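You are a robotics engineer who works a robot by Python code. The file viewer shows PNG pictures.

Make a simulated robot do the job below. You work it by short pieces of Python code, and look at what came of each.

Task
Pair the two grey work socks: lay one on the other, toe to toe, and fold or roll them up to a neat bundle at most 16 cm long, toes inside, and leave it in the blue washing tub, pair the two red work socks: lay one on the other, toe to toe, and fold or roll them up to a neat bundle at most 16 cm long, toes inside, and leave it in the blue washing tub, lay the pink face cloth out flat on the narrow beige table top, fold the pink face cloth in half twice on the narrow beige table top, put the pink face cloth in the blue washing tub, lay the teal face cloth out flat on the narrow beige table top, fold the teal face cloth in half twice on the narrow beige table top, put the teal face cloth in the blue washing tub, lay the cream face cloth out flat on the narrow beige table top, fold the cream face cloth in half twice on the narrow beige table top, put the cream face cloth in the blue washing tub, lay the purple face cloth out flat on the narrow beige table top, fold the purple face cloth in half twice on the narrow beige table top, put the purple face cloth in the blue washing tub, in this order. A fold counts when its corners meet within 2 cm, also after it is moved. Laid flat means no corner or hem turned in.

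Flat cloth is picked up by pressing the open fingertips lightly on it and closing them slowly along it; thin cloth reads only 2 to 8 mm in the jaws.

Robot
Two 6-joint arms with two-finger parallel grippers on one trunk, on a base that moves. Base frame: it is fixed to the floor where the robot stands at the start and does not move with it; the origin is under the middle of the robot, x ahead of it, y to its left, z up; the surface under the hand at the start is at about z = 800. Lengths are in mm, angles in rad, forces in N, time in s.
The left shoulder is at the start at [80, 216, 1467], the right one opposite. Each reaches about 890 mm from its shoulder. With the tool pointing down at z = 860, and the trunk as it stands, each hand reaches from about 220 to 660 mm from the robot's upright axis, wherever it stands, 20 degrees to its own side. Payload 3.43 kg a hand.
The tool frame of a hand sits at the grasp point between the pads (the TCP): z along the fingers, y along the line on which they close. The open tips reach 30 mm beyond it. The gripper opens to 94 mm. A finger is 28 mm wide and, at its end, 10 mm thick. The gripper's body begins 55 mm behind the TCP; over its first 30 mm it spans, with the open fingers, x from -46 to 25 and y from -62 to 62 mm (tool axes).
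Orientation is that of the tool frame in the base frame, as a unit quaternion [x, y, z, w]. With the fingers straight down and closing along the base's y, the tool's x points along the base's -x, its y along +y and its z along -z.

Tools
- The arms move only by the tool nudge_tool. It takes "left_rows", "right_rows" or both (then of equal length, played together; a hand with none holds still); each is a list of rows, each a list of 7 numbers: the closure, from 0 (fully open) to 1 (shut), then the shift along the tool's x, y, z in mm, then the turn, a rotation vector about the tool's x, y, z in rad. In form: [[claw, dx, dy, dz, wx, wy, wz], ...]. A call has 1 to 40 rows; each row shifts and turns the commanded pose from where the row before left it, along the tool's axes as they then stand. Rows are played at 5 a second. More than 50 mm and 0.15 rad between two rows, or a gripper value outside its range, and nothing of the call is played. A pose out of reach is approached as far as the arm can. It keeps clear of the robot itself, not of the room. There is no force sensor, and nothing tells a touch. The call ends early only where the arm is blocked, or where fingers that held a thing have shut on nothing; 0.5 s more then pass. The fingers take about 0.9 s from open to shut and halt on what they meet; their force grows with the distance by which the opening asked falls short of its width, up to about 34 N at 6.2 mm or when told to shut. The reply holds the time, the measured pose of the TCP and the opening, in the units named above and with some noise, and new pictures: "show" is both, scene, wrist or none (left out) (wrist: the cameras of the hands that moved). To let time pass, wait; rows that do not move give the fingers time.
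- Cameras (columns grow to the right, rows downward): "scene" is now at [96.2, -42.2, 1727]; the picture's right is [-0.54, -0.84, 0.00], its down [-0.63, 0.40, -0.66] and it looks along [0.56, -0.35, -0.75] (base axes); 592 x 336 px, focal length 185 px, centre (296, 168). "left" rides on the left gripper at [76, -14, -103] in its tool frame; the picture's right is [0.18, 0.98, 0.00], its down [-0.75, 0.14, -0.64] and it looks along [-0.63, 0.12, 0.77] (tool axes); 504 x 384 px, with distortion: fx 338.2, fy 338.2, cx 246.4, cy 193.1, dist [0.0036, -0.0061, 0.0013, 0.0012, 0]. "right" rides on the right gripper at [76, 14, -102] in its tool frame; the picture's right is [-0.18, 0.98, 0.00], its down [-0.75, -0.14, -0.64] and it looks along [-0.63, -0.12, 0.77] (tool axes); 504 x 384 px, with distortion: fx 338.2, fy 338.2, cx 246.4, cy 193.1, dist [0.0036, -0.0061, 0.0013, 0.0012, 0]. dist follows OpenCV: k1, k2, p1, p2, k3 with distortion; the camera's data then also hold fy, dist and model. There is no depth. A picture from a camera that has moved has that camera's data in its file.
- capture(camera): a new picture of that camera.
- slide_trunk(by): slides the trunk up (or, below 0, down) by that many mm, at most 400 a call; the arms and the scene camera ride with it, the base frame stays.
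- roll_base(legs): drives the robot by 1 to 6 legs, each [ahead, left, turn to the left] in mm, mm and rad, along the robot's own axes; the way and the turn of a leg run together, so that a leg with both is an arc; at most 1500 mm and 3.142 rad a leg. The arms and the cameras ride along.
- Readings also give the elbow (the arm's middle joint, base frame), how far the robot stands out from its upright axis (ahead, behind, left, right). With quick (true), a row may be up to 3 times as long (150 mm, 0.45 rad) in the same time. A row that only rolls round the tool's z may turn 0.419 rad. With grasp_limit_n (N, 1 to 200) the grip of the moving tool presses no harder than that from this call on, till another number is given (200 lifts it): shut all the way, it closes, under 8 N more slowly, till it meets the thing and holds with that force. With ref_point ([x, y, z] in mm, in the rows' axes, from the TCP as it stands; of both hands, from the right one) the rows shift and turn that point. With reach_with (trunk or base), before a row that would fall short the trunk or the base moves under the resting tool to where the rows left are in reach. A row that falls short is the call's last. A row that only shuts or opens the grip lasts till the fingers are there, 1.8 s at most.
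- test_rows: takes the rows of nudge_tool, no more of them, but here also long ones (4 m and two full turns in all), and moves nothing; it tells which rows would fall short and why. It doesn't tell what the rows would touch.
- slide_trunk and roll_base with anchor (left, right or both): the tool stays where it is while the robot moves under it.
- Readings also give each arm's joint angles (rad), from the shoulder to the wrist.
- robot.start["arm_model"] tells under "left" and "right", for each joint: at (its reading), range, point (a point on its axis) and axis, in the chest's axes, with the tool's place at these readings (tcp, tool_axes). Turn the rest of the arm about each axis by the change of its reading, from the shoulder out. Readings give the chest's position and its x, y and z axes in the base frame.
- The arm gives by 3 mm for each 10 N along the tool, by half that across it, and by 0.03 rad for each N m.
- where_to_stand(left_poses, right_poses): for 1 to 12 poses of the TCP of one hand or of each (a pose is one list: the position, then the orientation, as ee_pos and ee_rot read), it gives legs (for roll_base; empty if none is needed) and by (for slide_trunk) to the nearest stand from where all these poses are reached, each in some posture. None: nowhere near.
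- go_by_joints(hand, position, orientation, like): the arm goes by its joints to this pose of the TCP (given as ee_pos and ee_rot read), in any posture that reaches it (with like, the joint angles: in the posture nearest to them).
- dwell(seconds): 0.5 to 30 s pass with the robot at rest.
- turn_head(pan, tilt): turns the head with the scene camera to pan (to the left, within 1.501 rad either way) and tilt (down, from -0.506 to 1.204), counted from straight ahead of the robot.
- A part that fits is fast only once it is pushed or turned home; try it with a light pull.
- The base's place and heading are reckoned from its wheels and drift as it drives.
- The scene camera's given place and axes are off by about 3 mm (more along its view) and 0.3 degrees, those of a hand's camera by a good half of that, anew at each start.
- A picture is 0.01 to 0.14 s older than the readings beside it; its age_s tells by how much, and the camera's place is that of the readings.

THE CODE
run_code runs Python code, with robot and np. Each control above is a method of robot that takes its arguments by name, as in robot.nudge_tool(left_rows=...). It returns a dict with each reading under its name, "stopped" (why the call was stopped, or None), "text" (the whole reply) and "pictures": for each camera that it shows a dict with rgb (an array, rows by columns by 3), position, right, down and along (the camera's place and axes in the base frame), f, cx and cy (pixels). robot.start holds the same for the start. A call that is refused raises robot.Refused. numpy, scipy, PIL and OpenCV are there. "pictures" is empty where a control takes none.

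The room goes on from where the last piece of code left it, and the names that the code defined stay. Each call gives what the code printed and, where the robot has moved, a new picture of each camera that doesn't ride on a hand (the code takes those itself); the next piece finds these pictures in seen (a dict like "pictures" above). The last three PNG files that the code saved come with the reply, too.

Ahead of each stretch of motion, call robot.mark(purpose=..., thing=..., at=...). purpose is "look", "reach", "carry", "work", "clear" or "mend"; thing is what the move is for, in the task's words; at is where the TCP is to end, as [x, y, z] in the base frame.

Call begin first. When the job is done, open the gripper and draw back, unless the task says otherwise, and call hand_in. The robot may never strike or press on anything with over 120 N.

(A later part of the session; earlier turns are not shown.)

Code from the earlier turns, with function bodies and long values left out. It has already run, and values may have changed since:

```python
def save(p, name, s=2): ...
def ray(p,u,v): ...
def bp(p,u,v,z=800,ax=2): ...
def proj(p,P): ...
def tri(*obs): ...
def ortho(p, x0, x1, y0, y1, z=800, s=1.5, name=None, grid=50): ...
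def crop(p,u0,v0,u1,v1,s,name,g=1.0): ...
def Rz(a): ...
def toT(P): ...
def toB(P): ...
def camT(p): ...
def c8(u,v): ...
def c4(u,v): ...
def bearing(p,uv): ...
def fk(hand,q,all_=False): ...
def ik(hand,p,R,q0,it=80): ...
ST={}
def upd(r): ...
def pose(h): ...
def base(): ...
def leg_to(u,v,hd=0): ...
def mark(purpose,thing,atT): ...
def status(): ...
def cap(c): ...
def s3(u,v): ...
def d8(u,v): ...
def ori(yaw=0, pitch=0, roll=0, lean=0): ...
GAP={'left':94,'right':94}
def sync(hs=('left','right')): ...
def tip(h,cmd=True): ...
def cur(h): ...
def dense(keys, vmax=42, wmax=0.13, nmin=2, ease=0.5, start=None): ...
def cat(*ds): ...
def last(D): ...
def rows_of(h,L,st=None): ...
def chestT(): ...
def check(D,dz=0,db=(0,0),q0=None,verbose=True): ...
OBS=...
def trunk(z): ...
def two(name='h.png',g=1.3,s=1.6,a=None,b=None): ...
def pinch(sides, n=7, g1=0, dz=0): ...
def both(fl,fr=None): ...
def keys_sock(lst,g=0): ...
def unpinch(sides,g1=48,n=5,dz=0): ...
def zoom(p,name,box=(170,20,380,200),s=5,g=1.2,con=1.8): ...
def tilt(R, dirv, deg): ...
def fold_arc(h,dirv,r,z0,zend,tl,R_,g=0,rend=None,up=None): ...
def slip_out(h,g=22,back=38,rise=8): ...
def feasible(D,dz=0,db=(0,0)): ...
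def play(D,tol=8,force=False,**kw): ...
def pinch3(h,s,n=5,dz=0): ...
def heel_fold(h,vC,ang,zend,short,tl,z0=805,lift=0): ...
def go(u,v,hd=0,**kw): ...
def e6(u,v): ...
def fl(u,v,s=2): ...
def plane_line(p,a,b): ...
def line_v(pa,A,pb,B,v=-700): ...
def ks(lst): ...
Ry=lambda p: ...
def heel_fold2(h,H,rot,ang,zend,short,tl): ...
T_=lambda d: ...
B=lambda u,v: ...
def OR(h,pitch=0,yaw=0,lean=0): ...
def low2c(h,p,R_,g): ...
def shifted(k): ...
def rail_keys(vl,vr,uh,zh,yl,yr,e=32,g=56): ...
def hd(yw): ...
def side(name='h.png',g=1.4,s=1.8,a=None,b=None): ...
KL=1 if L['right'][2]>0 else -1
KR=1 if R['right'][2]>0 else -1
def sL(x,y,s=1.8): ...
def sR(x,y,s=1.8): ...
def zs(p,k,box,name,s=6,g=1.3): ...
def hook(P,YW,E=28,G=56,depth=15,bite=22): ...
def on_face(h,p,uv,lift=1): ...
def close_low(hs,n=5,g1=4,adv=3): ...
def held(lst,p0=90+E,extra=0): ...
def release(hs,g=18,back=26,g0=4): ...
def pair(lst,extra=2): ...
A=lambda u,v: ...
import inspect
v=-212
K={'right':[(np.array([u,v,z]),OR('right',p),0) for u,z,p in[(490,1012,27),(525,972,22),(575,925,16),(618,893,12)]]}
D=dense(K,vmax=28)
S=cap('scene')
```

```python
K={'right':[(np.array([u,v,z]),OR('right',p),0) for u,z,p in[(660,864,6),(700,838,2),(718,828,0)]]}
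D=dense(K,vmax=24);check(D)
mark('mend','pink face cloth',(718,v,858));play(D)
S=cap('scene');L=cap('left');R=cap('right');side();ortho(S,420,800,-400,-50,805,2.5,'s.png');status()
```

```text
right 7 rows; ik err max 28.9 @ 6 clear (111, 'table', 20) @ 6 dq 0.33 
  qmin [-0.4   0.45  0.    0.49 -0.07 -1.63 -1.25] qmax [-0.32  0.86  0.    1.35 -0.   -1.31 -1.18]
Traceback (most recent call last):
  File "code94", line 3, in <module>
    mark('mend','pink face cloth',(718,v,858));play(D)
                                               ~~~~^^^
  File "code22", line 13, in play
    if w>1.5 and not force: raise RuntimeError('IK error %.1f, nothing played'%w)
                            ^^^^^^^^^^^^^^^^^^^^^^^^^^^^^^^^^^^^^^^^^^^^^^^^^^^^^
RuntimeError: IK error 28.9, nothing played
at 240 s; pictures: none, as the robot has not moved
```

```python
for u,z,p in[(700,830,0),(690,828,0),(700,830,8),(710,830,12),(715,835,15),(680,825,0),(720,835,20)]:
    print(u,z,p,round(feasible({'right':[(np.array([uu,v,z]),OR('right',p),0) for uu in (640,670,u)]}),1))
```

```text
700 830 0 16.1
690 828 0 9.0
700 830 8 0.0
710 830 12 0.0
715 835 15 0.0
680 825 0 1.2
720 835 20 0.0
at 240 s; pictures: none, as the robot has not moved
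```

```python
K={'right':[(np.array([u,v,z]),OR('right',p),0) for u,z,p in[(660,864,11),(695,840,11),(712,830,12)]]}
D=dense(K,vmax=24);check(D)
mark('mend','pink face cloth',(706,v,860));play(D)
S=cap('scene');L=cap('left');R=cap('right');side();ortho(S,420,800,-400,-50,805,2.5,'s.png');status()
```

```text
right 6 rows; ik err max 0.0 @ 5 clear (98, 'table', 24) @ 5 dq 0.21 
  qmin [-0.4   0.45  0.    0.6  -0.08 -1.62 -1.21] qmax [-0.34  0.78  0.    1.36 -0.07 -1.18 -1.18]
right tip [ 711.5 -210.7  830.5] err [-0.4  1.3  0.6] 0.005 gap 9.7 t 241.4
t 241.4 base [  32. -193.] 0.0 chest z 1389.8
left [505.1 -69.6 866.9] z [ 0.   -0.5  -0.87] y [ 1.   -0.    0.01] gap 70.9 q [0.028, 0.099, 0.0, 1.625, 0.529, -1.716, -1.527] elb [ 184.   23. 1033.]
right [ 705.3 -210.7  859.9] z [ 0.21  0.   -0.98] y [-0.98 -0.   -0.21] gap 9.7 q [-0.346, 0.775, 0.0, 0.607, -0.075, -1.187, -1.206] elb [ 376. -315. 1157.]
at 241 s; pictures: scene, h.png, s.png
```

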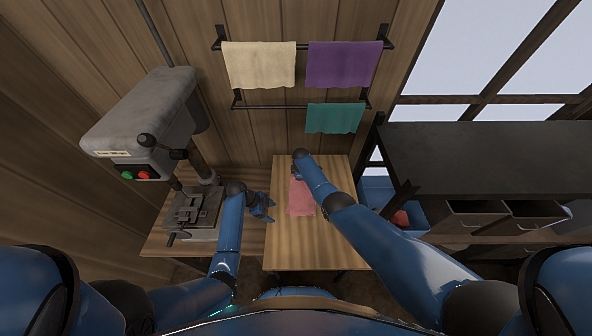

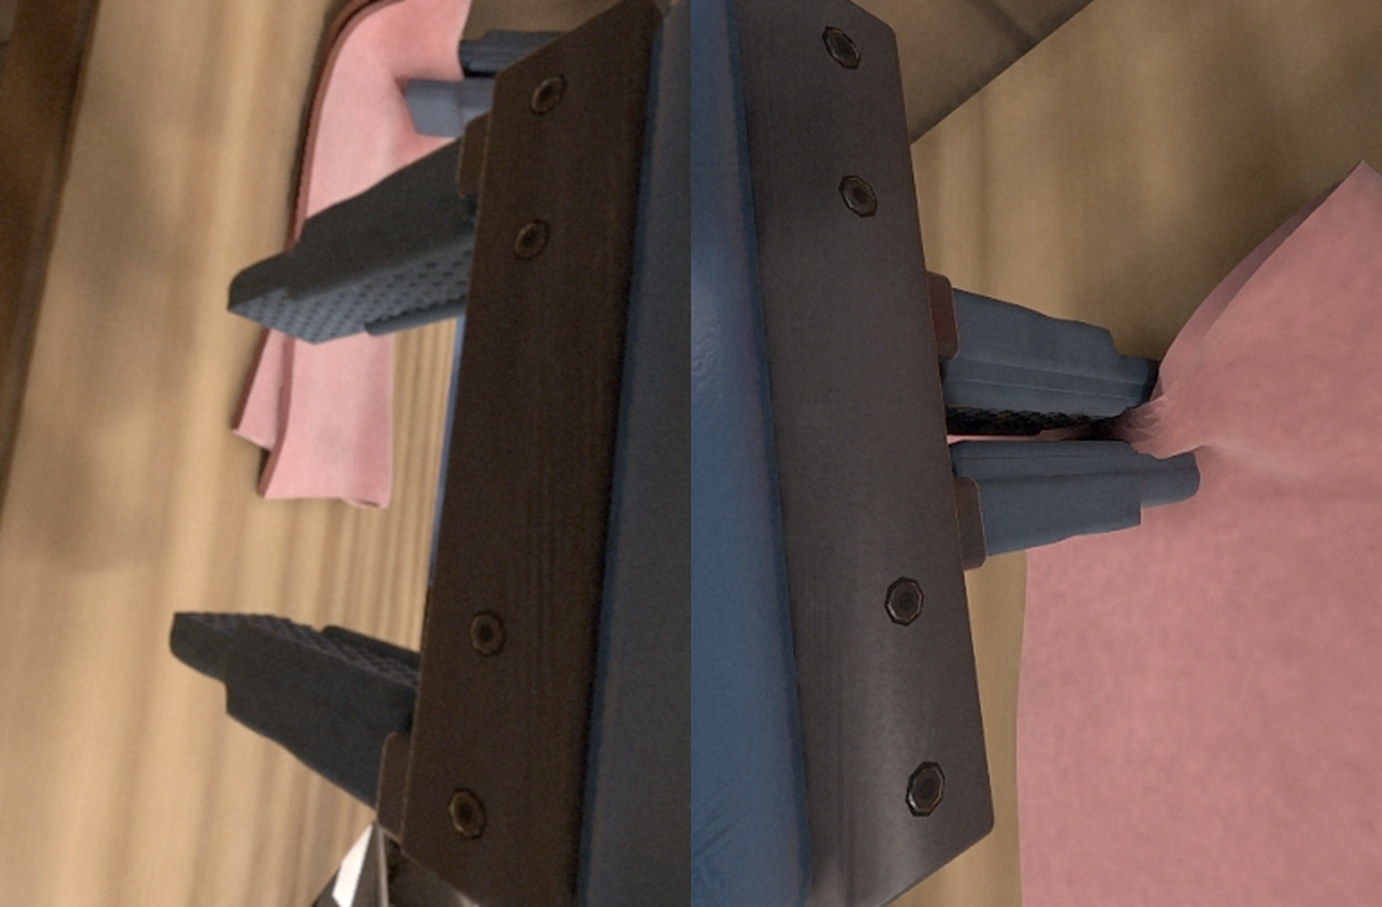

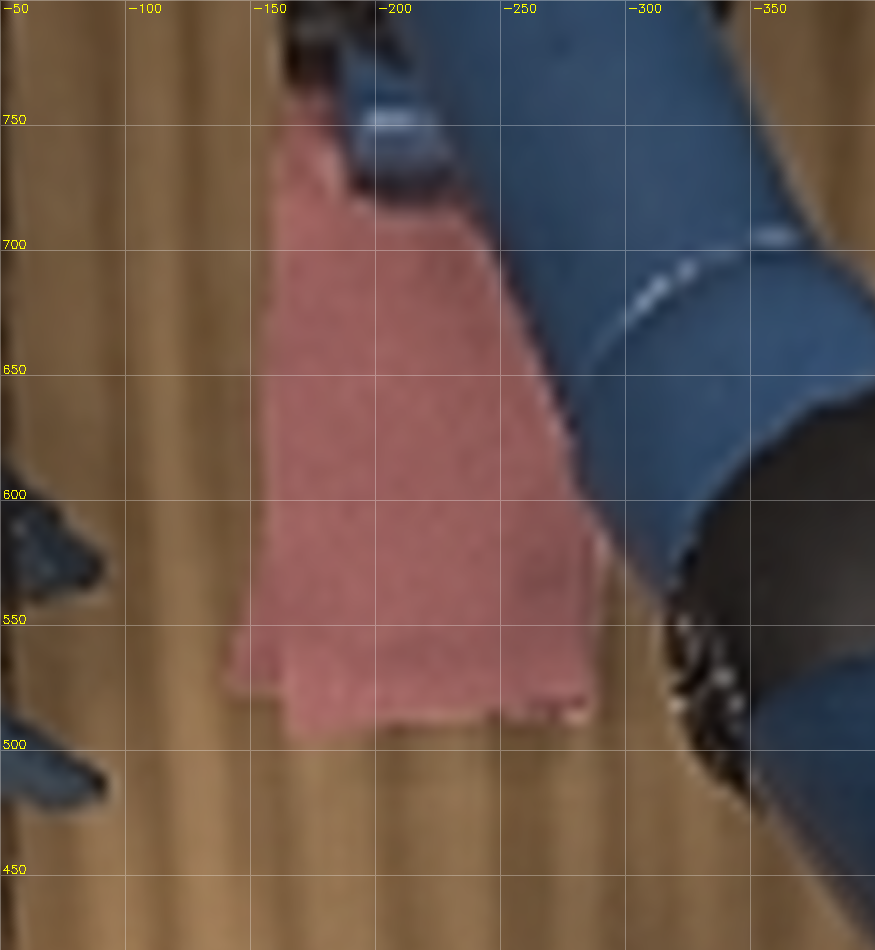

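```python
for h in('left','right'):
    print(h,[np.round(j['range'],2).tolist() for j in robot.start['arm_model'][h]['joints']] if 'joints' in robot.start['arm_model'][h] else robot.start['arm_model'][h])
print('B',bp(L,*sL(233,430),804),'T',bp(L,*sL(260,495),807),'crease',bp(L,*sL(387,505),804))
def RR(roll,pitch=0,lean=0): return ori(roll=roll,pitch=pitch,lean=lean)
Kr=[((665,-222,900),RR(95,10)),((600,-262,985),RR(125,12)),((555,-330,1030),RR(165,12)),((548,-345,1030),RR(180,12)),((548,-300,990),RR(180,10,-5)),((548,-215,905),RR(180,6,-15)),((548,-150,848),RR(180,2,-25)),((548,-112,822),RR(180,0,-30))]
D=dense({'right':[(np.array(p,float),R_,0) for p,R_ in Kr]},vmax=36);q=check(D)
print(ST.get('text','')[:1500])
```

```text
left {'at': [-0.52046, 0.39602, 0.0, 1.47253, -0.00017, -1.86907, 0.52185], 'range': [[-1.8675, 1.8675], [-1.15192, 2.16421], [0.0, 0.0], [0.03491, 2.56563], [-2.86234, 2.86234], [-2.00713, 2.00713], [-3.00197, 3.00197]], 'point': [[79.7, 215.8, 102.1], [79.7, 215.8, 0.2], [116.1, 194.9, -100.1], [230.7, 129.2, -319.9], [324.4, 75.5, -325.4], [503.5, -27.2, -262.0], [503.5, -27.1, -332.0]], 'axis': [[-0.0002, 0.0001, 1.0], [-0.4973, -0.8676, 0.0], [0.0, 0.0, 0.0], [-0.4973, -0.8676, 0.0], [-0.8293, 0.4754, -0.2936], [-0.4973, -0.8676, -0.0001], [0.0002, -0.0002, 1.0]], 'slides': [False, False, False, False, False, False, False], 'tcp': [503.5, -27.1, -467.0], 'tool_axes': [[-1.0, -0.0014, 0.0002], [-0.0014, 1.0, 0.0002], [-0.0002, 0.0002, -1.0]]}
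right {'at': [0.69848, -0.02932, 0.0, 2.03767, 0.0, -2.00818, -0.69848], 'range': [[-1.8675, 1.8675], [-1.15192, 2.16421], [0.0, 0.0], [0.03491, 2.56563], [-2.86234, 2.86234], [-2.00713, 2.00713], [-3.00197, 3.00197]], 'point': [[79.7, -215.5, 102.1], [79.7, -215.5, 0.2], [77.3, -213.5, -108.4], [100.0, -232.5, -363.1], [182.5, -301.8, -353.6], [332.2, -427.5, -262.0], [332.3, -427.5, -332.0]], 'axis': [[0.0002, -0.0001, -1.0], [-0.6431, -0.7658, -0.0001], [0.0, 0.0, 0.0], [-0.6431, -0.7658, -0.0001], [0.6936, -0.5824, 0.424], [-0.643, -0.7658, -0.0001], [0.0004, -0.0002, -1.0]], 'slides': [False, False, False, False, False, False, False], 'tcp': [332.3, -427.6, -467.0], 'tool_axes': [[-1.0, 0.0, -0.0004], [0.0, 1.0, -0.0002], [0.0004, -0.0002, -1.0]]}
B [ 522.04669639 -138.88279425  804.        ] T [ 501.20877631 -160.5334642   807.        ] crease [ 513.54332996 -345.01086473  804.        ]
right 26 rows; ik err max 49.3 @ 14 clear (73, 'table', 26) @ 25 dq 0.66 
  qmin [-0.76  0.3   0.    0.03 -0.37 -2.01 -3.  ] qmax [-0.17  1.01  0.    2.07 -0.04 -1.3  -1.22]
at 241 s; pictures: none, as the robot has not moved
```

```python
Kr=[((668,-205,900),RR(85,14)),((600,-165,985),RR(55,18)),((535,-105,1028),RR(15,20)),((522,-92,1028),RR(0,20)),((520,-118,990),RR(0,16,6)),((520,-195,910),RR(0,10,16)),((520,-262,848),RR(0,4,25)),((520,-297,823),RR(0,0,30))]
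Kl=[((480,-55,875),OR('left',8,lean=-26)),((420,10,925),OR('left',22,lean=-14))]+[((385,45,950),OR('left',35,lean=-5))]*6
D=dense({'right':[(np.array(p,float),R_,0) for p,R_ in Kr],'left':[(np.array(p,float),R_,50) for p,R_ in Kl]},vmax=36);q=check(D)
def armgap(D):
    c,A=chestT();P={}
    for h,L_ in D.items():
        q=np.array(ST[h+'_joint angles']);P[h]=[]
        for t,R_,g in L_:
            q,e=ik(h,A.T@(np.array(t)-30*R_[:,2]-c),A.T@R_,q);Q=fk(h,q,True)[2]@A.T+c
            tcp=np.array(t)-30*R_[:,2];sg=1 if h=='right' else -1
            pts=[(Q[3]+(Q[5]-Q[3])*a,47) for a in np.linspace(0,1,8)]+[(Q[5]+R_[:,2]*a,42) for a in (40,80)]+[(tcp+R_@[x,y,z],12) for x in(-36,15) for y in(-52,0,52) for z in(-65,-85)]+[(tcp+R_@[78,14*sg,-104],22)]+[(tcp+R_@[0,y*(g/2+5),z],14) for y in(-1,1) for z in(20,0,-30)]
            P[h].append(pts)
    out=[min(np.linalg.norm(a-b)-ra-rb for a,ra in l for b,rb in r) for l,r in zip(P['left'],P['right'])]
    return round(min(out)),int(np.argmin(out))
print('arm gap',armgap(D))
# later: design A by left hand
for dz in(0,-40,-90):
    for u in(465,520):
        Ka=[((u,-200,900),RR(0,10,-5)),((u,-318,802),RR(0,0,6)),((u,-225,900),RR(0,0,-20)),((u,-128,822),RR(0,0,-42))]
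        Da=dense({'left':[(np.array(p,float),R_,0) for p,R_ in Ka]},vmax=36);print(dz,u,end=' ');check(Da,dz=dz)
```

```text
right 25 rows; ik err max 0.0 @ 2 clear (58, 'post', 15) @ 24 dq 0.25 
  qmin [-0.77  0.11  0.    0.8  -0.27 -1.98 -1.2 ] qmax [ 0.01  0.7   0.    1.86  0.53 -1.29  0.64]
left 25 rows; ik err max 0.0 @ 5 clear (17, 'drilltab', 32) @ 5 dq 0.12 
  qmin [ 0.04 -0.58  0.    1.68  0.24 -1.73 -1.81] qmax [ 0.29  0.07  0.    2.5   0.52 -1.36 -1.51]
arm gap (85, 14)
0 465 left 35 rows; ik err max 0.0 @ 26 clear (50, 'table', 30) @ 34 dq 0.19 
  qmin [-0.8  -0.1   0.    1.11 -0.07 -1.81 -1.44] qmax [ 0.03  0.44  0.    2.05  0.73 -1.6   0.8 ]
0 520 left 35 rows; ik err max 0.0 @ 21 clear (50, 'table', 30) @ 34 dq 0.21 
  qmin [-0.73 -0.    0.    0.86 -0.08 -1.77 -1.44] qmax [ 0.03  0.6   0.    1.93  0.73 -1.52  0.73]
-40 465 left 35 rows; ik err max 0.0 @ 23 clear (50, 'table', 30) @ 34 dq 0.17 
  qmin [-0.8  -0.06  0.    1.25 -0.08 -1.94 -1.38] qmax [ 0.03  0.43  0.    2.15  0.74 -1.69  0.79]
-40 520 left 35 rows; ik err max 0.0 @ 25 clear (50, 'table', 30) @ 34 dq 0.19 
  qmin [-0.73  0.03  0.    1.03 -0.08 -1.89 -1.38] qmax [ 0.03  0.57  0.    2.02  0.74 -1.67  0.72]
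-90 465 left 35 rows; ik err max 25.3 @ 17 clear (50, 'table', 30) @ 34 dq 0.16 
  qmin [-0.8   0.    0.    1.39 -0.08 -2.01 -1.29] qmax [ 0.03  0.44  0.    2.24  0.76 -1.81  0.78]
-90 520 left 35 rows; ik err max 8.9 @ 17 clear (50, 'table', 30) @ 34 dq 0.17 
  qmin [-0.73  0.08  0.    1.19 -0.08 -2.01 -1.3 ] qmax [ 0.03  0.57  0.    2.12  0.75 -1.78  0.71]
at 241 s; pictures: none, as the robot has not moved
```

```python
Kl=[((480,-70,895),OR('left',10,lean=-22)),((415,0,955),OR('left',25,lean=-10))]+[((385,35,970),OR('left',35,lean=-3))]*6
D=dense({'right':[(np.array(p,float),R_,0) for p,R_ in Kr],'left':[(np.array(p,float),R_,50) for p,R_ in Kl]},vmax=36);q=check(D);print('arm gap',armgap(D))
mark('mend','pink face cloth',(520,-312,849));play(D)
S=cap('scene');L=cap('left');R=cap('right');two();ortho(S,380,720,-420,-40,805,2.5,'s.png');status()
```

```text
right 25 rows; ik err max 0.0 @ 2 clear (58, 'post', 15) @ 24 dq 0.25 
  qmin [-0.77  0.11  0.    0.8  -0.27 -1.98 -1.2 ] qmax [ 0.01  0.7   0.    1.86  0.53 -1.29  0.64]
left 25 rows; ik err max 0.4 @ 21 clear (55, 'drilltab', 32) @ 5 dq 0.16 
  qmin [-0.01 -0.57  0.    1.71  0.14 -1.75 -1.71] qmax [ 0.17  0.07  0.    2.57  0.5  -1.4  -1.42]
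arm gap (66, 14)
right tip [ 535.5 -105.5 1029.3] err [  5.2 206.5 208.5] 0.726 gap 9.4 t 244.5
left tip [387.3  33.4 968.9] err [ 2.6 -1.5 -0.9] 0.011 gap 50.0 t 244.5
time_s: 244.5
left_ee_pos: [369.0, -47.3, 993.6]
left_ee_rot: [0.741, 0.602, 0.165, 0.246]
left_finger_gap: 50.0
left_joint angles: [0.157, -0.555, 0.0, 2.56, 0.134, -1.417, -1.693]
left_elbow: [-45.0, 6.0, 1063.0]
left hand out of reach, approached as far as the arm can: row 13 (row 13: joint 3 at its end (1 is at the shoulder); short by 3.0 mm and 0.017 rad)
right_ee_pos: [489.3, -218.1, 1057.5]
right_ee_rot: [-0.034, 0.984, -0.043, 0.169]
right_finger_gap: 9.4
right_joint angles: [-0.726, 0.442, 0.0, 1.815, -0.25, -1.976, 0.305]
right_elbow: [185.0, -334.0, 1078.0]
left joints allow a turn about the tool's z of: [1.222, -4.712]
right joints allow a turn about the tool's z of: [2.618, -3.316]
trunk travel left (down, up): [-722.0, 118.0]
robot x, y, heading: [-11.2, -195.0, -0.221]
stands out: [520.0, 370.0, 340.0, 370.0]
chest position: [-10.7, -197.1, 1389.8]
chest axes: [[0.9761, -0.2175, 0.0], [0.2175, 0.9761, -0.0003], [0.0001, 0.0002, 1.0]]
head pan, tilt: [-0.002, 0.902]
Traceback (most recent call last):
  File "code99", line 3, in <module>
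    mark('mend','pink face cloth',(520,-312,849));play(D)
                                                  ~~~~^^^
  File "code22", line 17, in play
    print(r['text']);raise RuntimeError('fell short')
                     ^^^^^^^^^^^^^^^^^^^^^^^^^^^^^^^^
RuntimeError: fell short
at 245 s; pictures: scene
```

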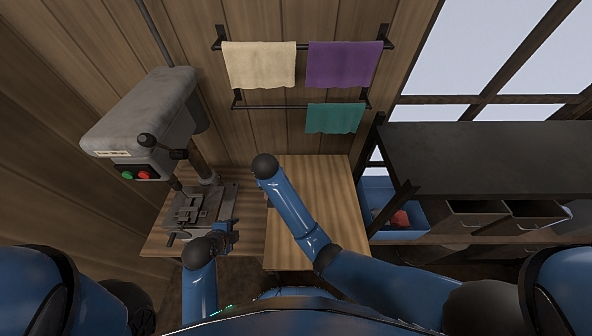

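```python
sync()
D=dense({'right':[(np.array(p,float),R_,0) for p,R_ in Kr[3:]]},vmax=32);q=check(D)
play(D)
S=cap('scene');L=cap('left');R=cap('right');two();ortho(S,380,720,-420,-40,805,2.5,'s.png');status()
```

```text
right 13 rows; ik err max 0.0 @ 11 clear (58, 'post', 15) @ 12 dq 0.16 
  qmin [-0.77  0.11  0.    1.51 -0.28 -1.99  0.03] qmax [ 0.01  0.45  0.    1.87  0.53 -1.63  0.64]
right tip [ 520.3 -297.8  822.1] err [ 0.3 -0.8 -0.9] 0.003 gap 9.4 t 250.0
t 250.0 base [  32. -193.] 0.0 chest z 1389.8
left [370.7  34.4 993.5] z [ 0.56 -0.04 -0.82] y [0.83 0.03 0.56] gap 50.0 q [0.155, -0.555, 0.0, 2.56, 0.134, -1.417, -1.693] elb [ -45.   -4. 1063.]
right [ 520.3 -312.8  848.1] z [-0.    0.5  -0.87] y [0.   0.87 0.5 ] gap 9.4 q [0.012, 0.141, 0.0, 1.513, 0.524, -1.651, 0.033] elb [ 201. -411. 1036.]
at 250 s; pictures: scene, h.png, s.png
```

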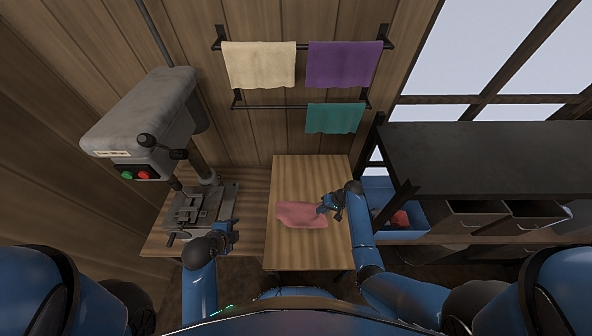

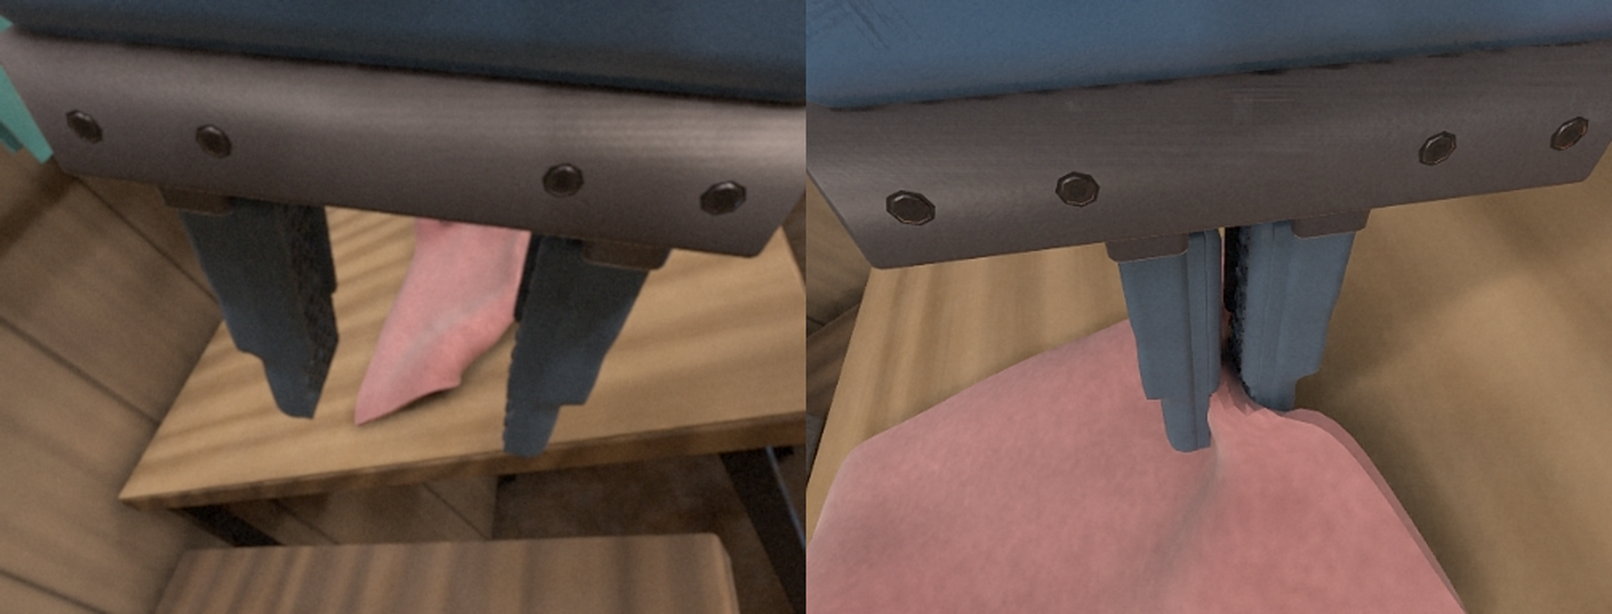

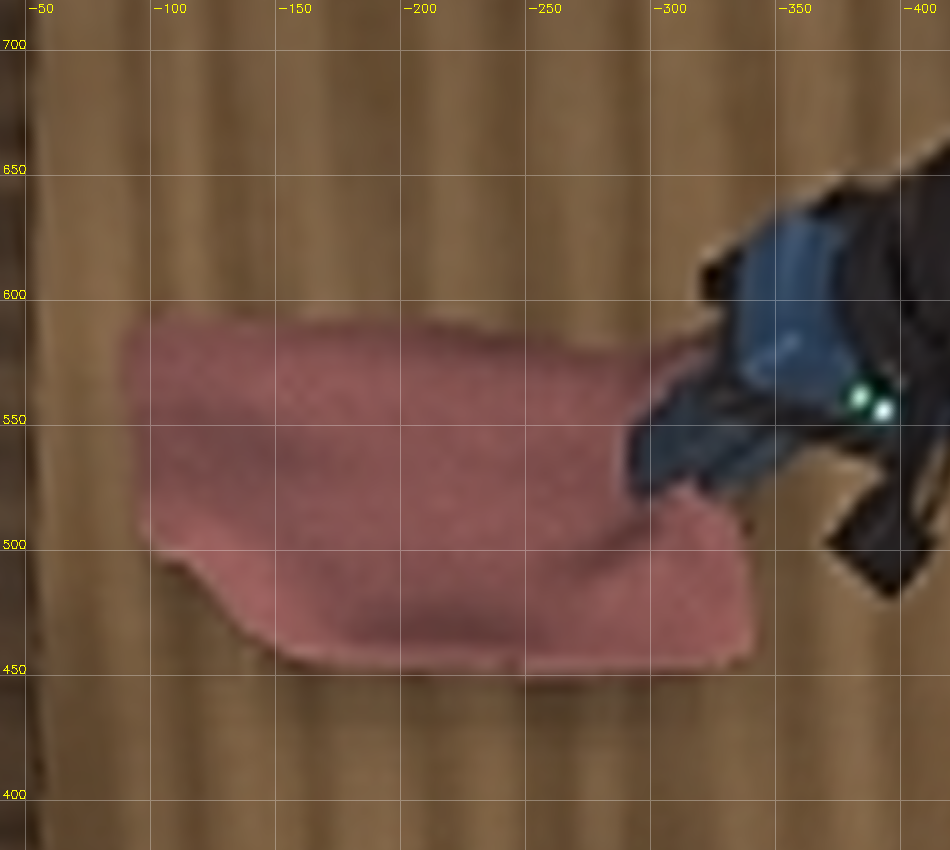

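```python
zoom(L,'a.png',box=(150,90,320,270),s=6)
crop(S,262,185,345,240,14,'b.png',1.2)
```

```text
at 250 s; pictures: a.png, b.png
```

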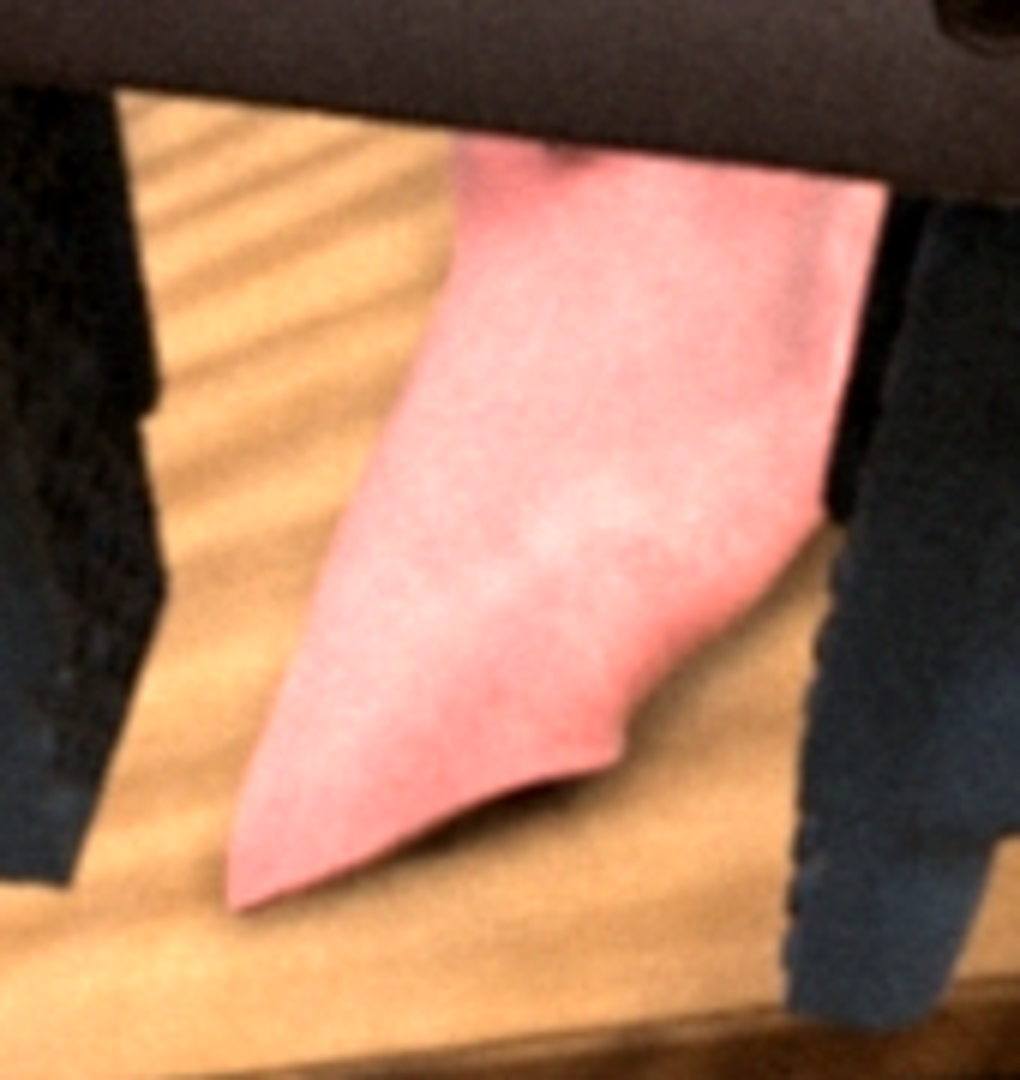

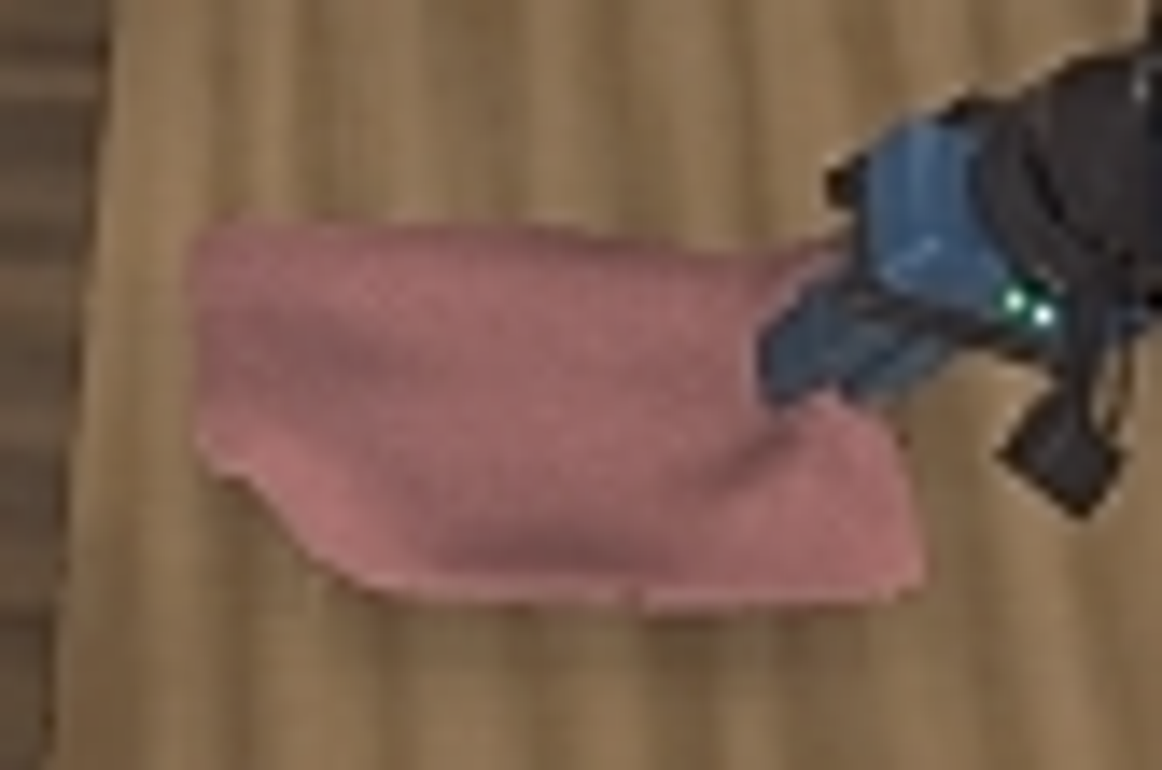

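```python
t,R_,_=cur('right');y=R_[:,1]
mark('mend','pink face cloth',(555,-312,890))
D1={'right':[(t+y*10,R_,28),(t+y*18,R_,44),(t+y*18,R_,44)]}
K={'right':[(t+y*18+[0,-28,14],RR(0,0,28),44),(np.array([530,-335,880.]),RR(35,0,12),42),(np.array([552,-312,865.]),OR('right'),40)],
   'left':[(np.array([430,-5,970.]),OR('left',26),46),(np.array([510,-80,910.]),OR('left',10),42),(np.array([556,-115,865.]),OR('left'),40)]}
D1['left']=[cur('left')]*3
D=cat(D1,dense(K,vmax=34,start=last(D1)));check(D);print(armgap(D))
play(D)
S=cap('scene');L=cap('left');R=cap('right');side();ortho(S,380,720,-420,-40,805,2.5,'s.png');status()
```

```text
right 21 rows; ik err max 0.0 @ 9 clear (53, 'post', 15) @ 5 dq 0.12 
  qmin [-0.22  0.14  0.    1.53  0.   -1.89 -1.35] qmax [ 0.03  0.27  0.    1.71  0.53 -1.65  0.08]
left 21 rows; ik err max 0.0 @ 5 clear (64, 'drilltab', 32) @ 0 dq 0.15 
  qmin [-0.3  -0.55  0.    1.51 -0.08 -1.87 -1.69] qmax [ 0.16  0.31  0.    2.56  0.13 -1.42 -1.27]
(101, 20)
right tip [ 552.5 -312.2  864.4] err [ 0.6 -0.3 -0.6] 0.003 gap 41.4 t 254.6
left tip [ 557.2 -115.1  865.8] err [ 1.  -0.   0.8] 0.009 gap 41.4 t 254.6
t 254.6 base [  32. -193.] 0.0 chest z 1389.8
left [ 557.  -115.   895.8] z [ 0.01 -0.   -1.  ] y [1.   0.   0.01] gap 41.4 q [-0.298, 0.311, 0.0, 1.517, -0.002, -1.819, -1.271] elb [ 252.  -22. 1056.]
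right [ 552.6 -312.3  894.4] z [-0.  0. -1.] y [-1.  0.  0.] gap 41.4 q [-0.216, 0.276, 0.0, 1.564, 0.003, -1.84, -1.349] elb [ 244. -382. 1051.]
at 255 s; pictures: scene, h.png, s.png
```

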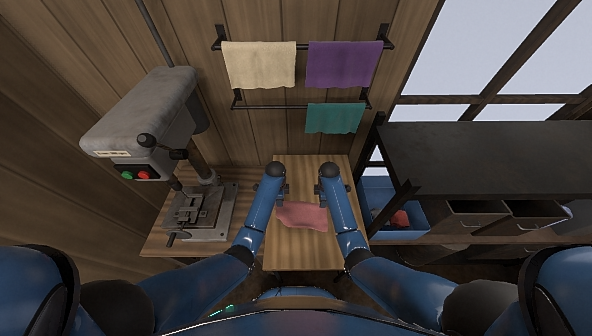

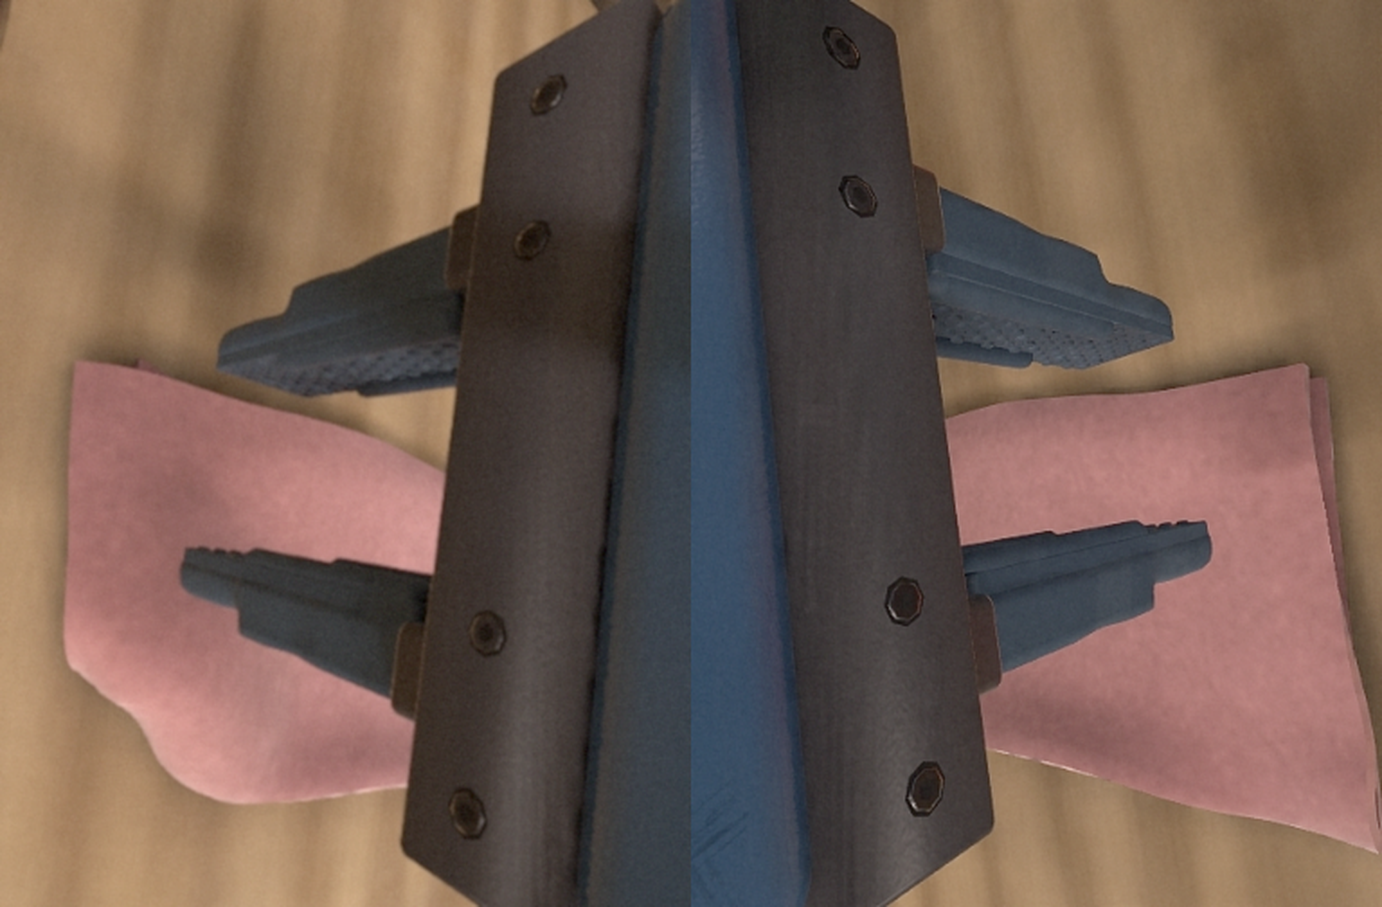

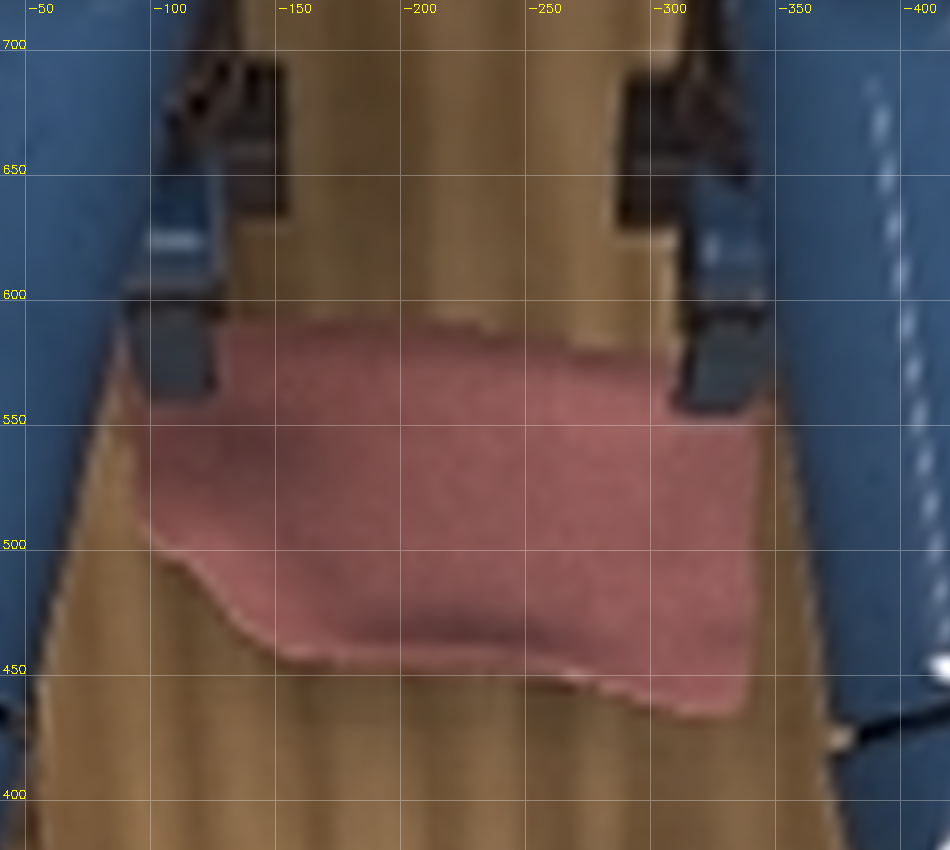

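```python
for n,p,f,pts in(('L',L,sL,[(77,361),(140,360),(250,398),(67,640)]),('R',R,sR,[(1306,364),(1326,379),(1150,392),(1336,580)])):
    for x,y in pts: print(n,(x,y),bp(p,*f(x,y),807).round(1),bp(p,*f(x,y),803).round(1))
```

```text
L (77, 361) [583.5 -87.2 807. ] [584.4 -88.2 803. ]
L (140, 360) [ 589.5 -105.7  807. ] [ 590.5 -107.1  803. ]
L (250, 398) [ 587.9 -147.5  807. ] [ 588.8 -149.7  803. ]
L (67, 640) [501.2 -99.6 807. ] [ 500.4 -100.9  803. ]
R (1306, 364) [ 571.9 -340.4  807. ] [ 572.6 -339.3  803. ]
R (1326, 379) [ 566.1 -344.9  807. ] [ 566.7 -343.9  803. ]
R (1150, 392) [ 576.2 -288.2  807. ] [ 577.  -286.1  803. ]
R (1336, 580) [ 508.7 -336.6  807. ] [ 508.  -335.5  803. ]
at 255 s; pictures: none, as the robot has not moved
```

```python
g=32
pl=np.array([585-5-g/2,-108,804.3]);pr=np.array([573.5-5-g/2,-319.5,804.3])
K={'left':[(pl+[0,0,14],OR('left'),g),(pl,OR('left'),g)],'right':[(pr+[0,0,14],OR('right'),g),(pr,OR('right'),g)]}
mark('mend','pink face cloth',pr+[0,0,30])
play(dense(K,vmax=[28,8]))
print(tip('left',False),tip('right',False))
L=cap('left');R=cap('right');side()
```

```text
left tip [ 564.9 -108.7  807.6] err [ 0.8 -0.6  3.3] 0.004 gap 32.4 t 256.4
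right tip [ 552.9 -320.1  806.3] err [ 0.5 -0.7  2. ] 0.005 gap 31.7 t 256.4
[ 564.85827304 -108.70826949  807.60011997] [ 552.93751853 -320.08420234  806.30023978]
at 256 s; pictures: scene, h.png
```

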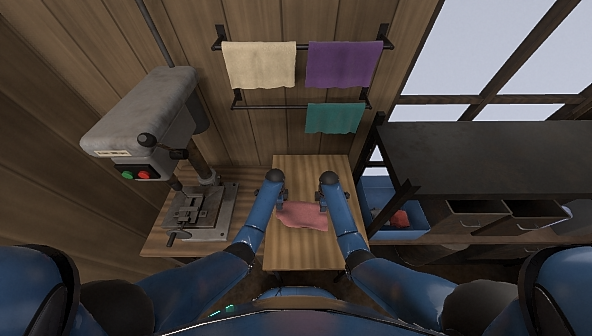

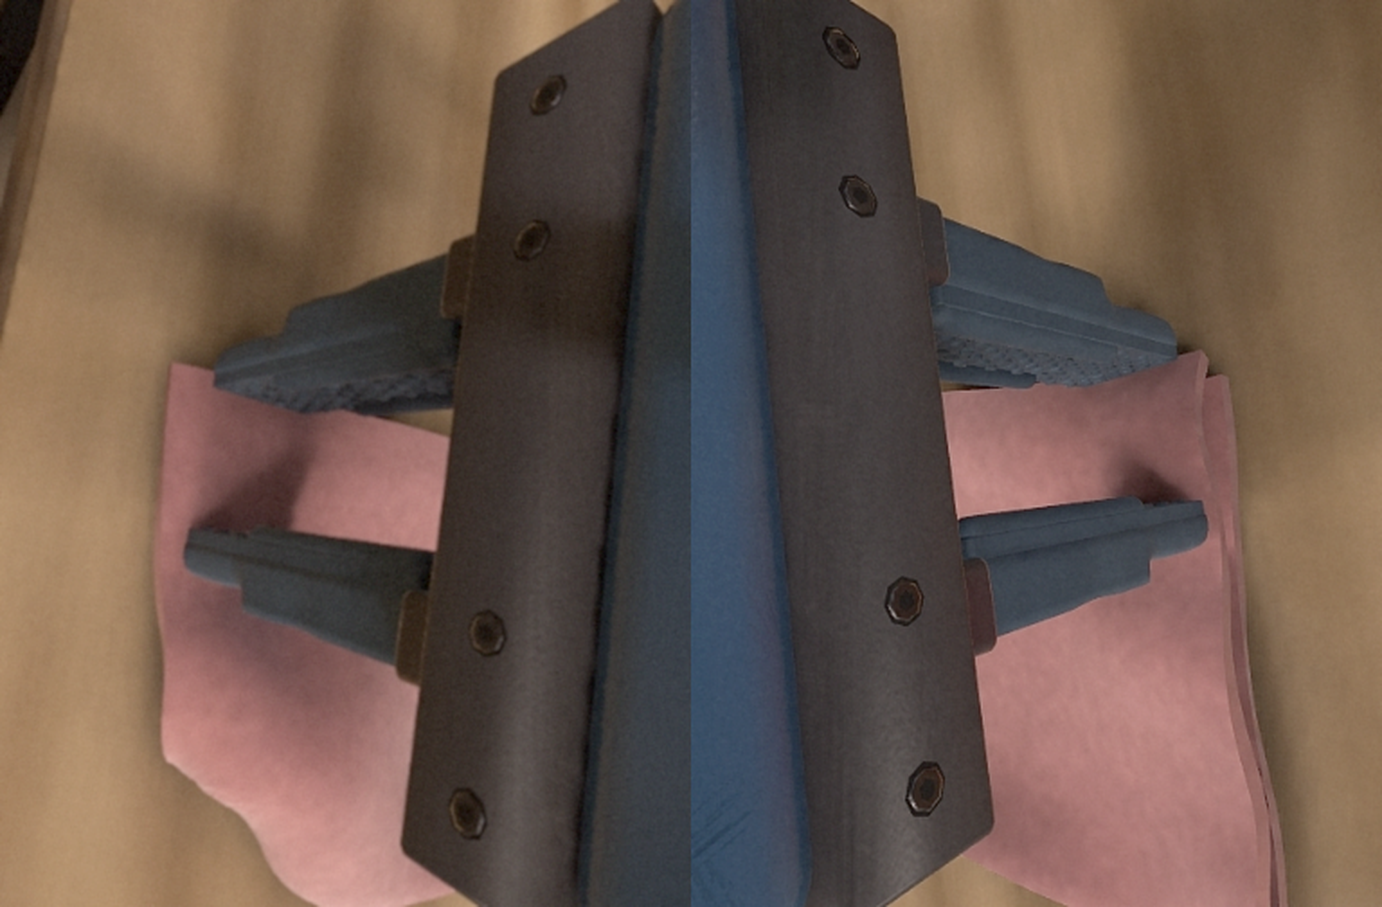

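```python
play(pinch({'left':-1 if cur('left')[1][0,1]>0 else 1,'right':1},n=4))
print(GAP,ST['left_finger_gap'],ST['right_finger_gap'])
L=cap('left');R=cap('right');side()
```

```text
left tip [ 552.2 -108.9  807.4] err [ 1.5 -0.9  3.1] 0.006 gap 0.0 t 257.7
right tip [ 541.2 -319.4  807.3] err [2.2 0.2 3. ] 0.003 gap 7.6 t 257.7
{'left': 0.0, 'right': 0.0} 0.0 7.6
at 258 s; pictures: scene, h.png
```

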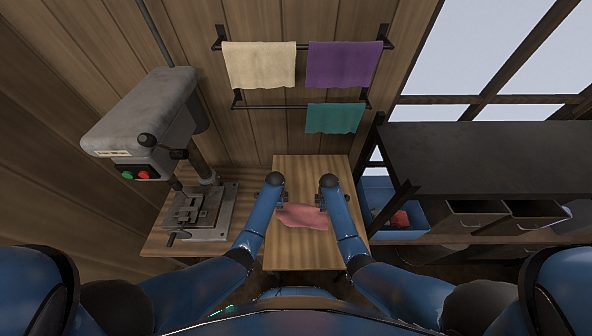

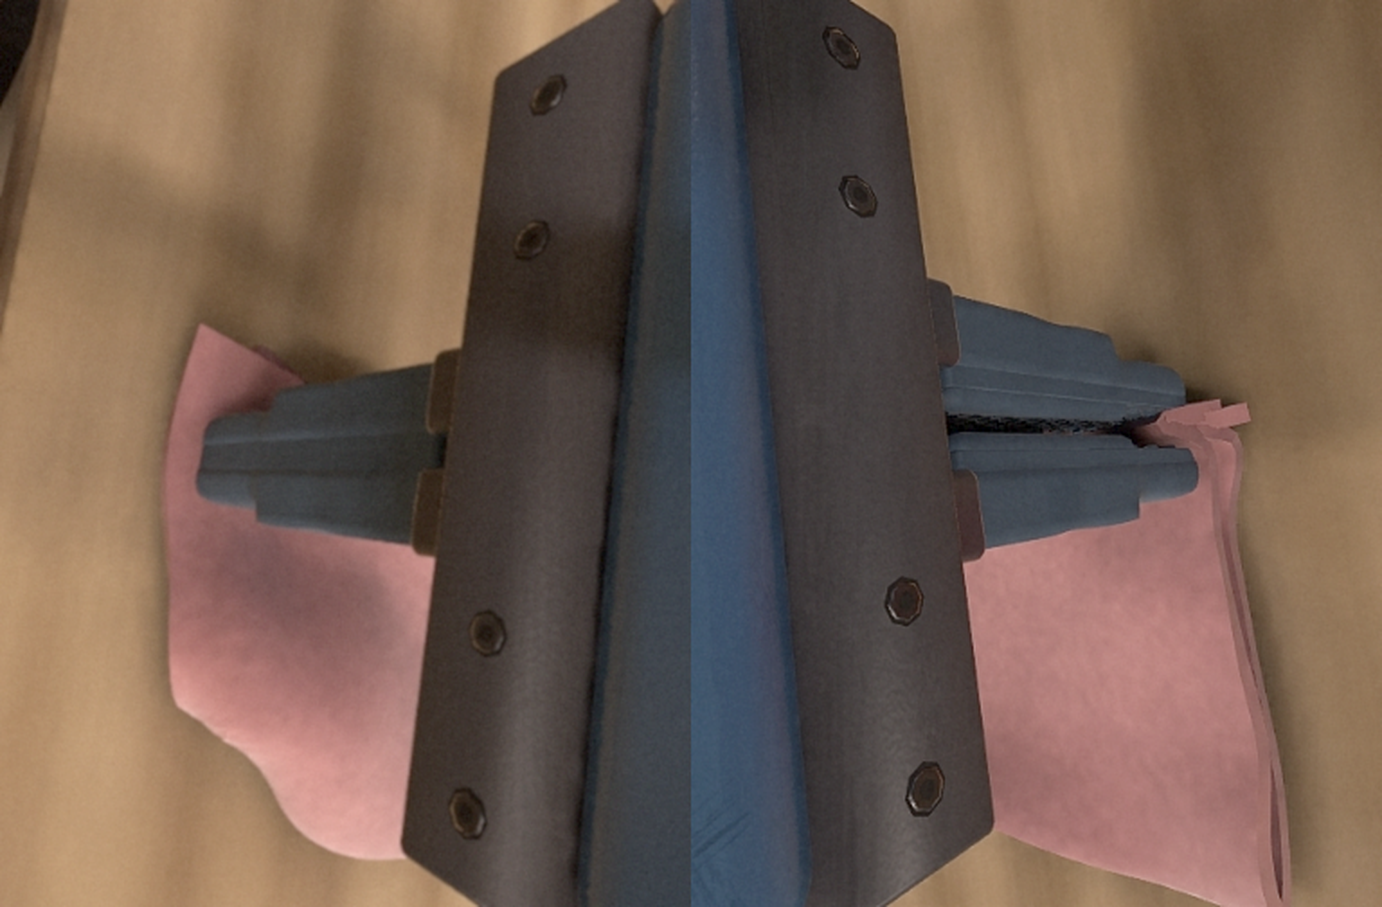

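```python
zs(R,KR,(230,190,330,290),'a.png',s=9);zs(L,KL,(70,160,200,320),'b.png',s=6)
print(bp(L,*sL(203,324),807),bp(L,*sL(258,346),804),bp(L,*sL(175,700),812))
```

```text
[582.75874886 -92.30414188 807.        ] [ 583.22683528 -109.68475069  804.        ] [496.31789922 -98.45229022 812.        ]
at 258 s; pictures: a.png, b.png
```

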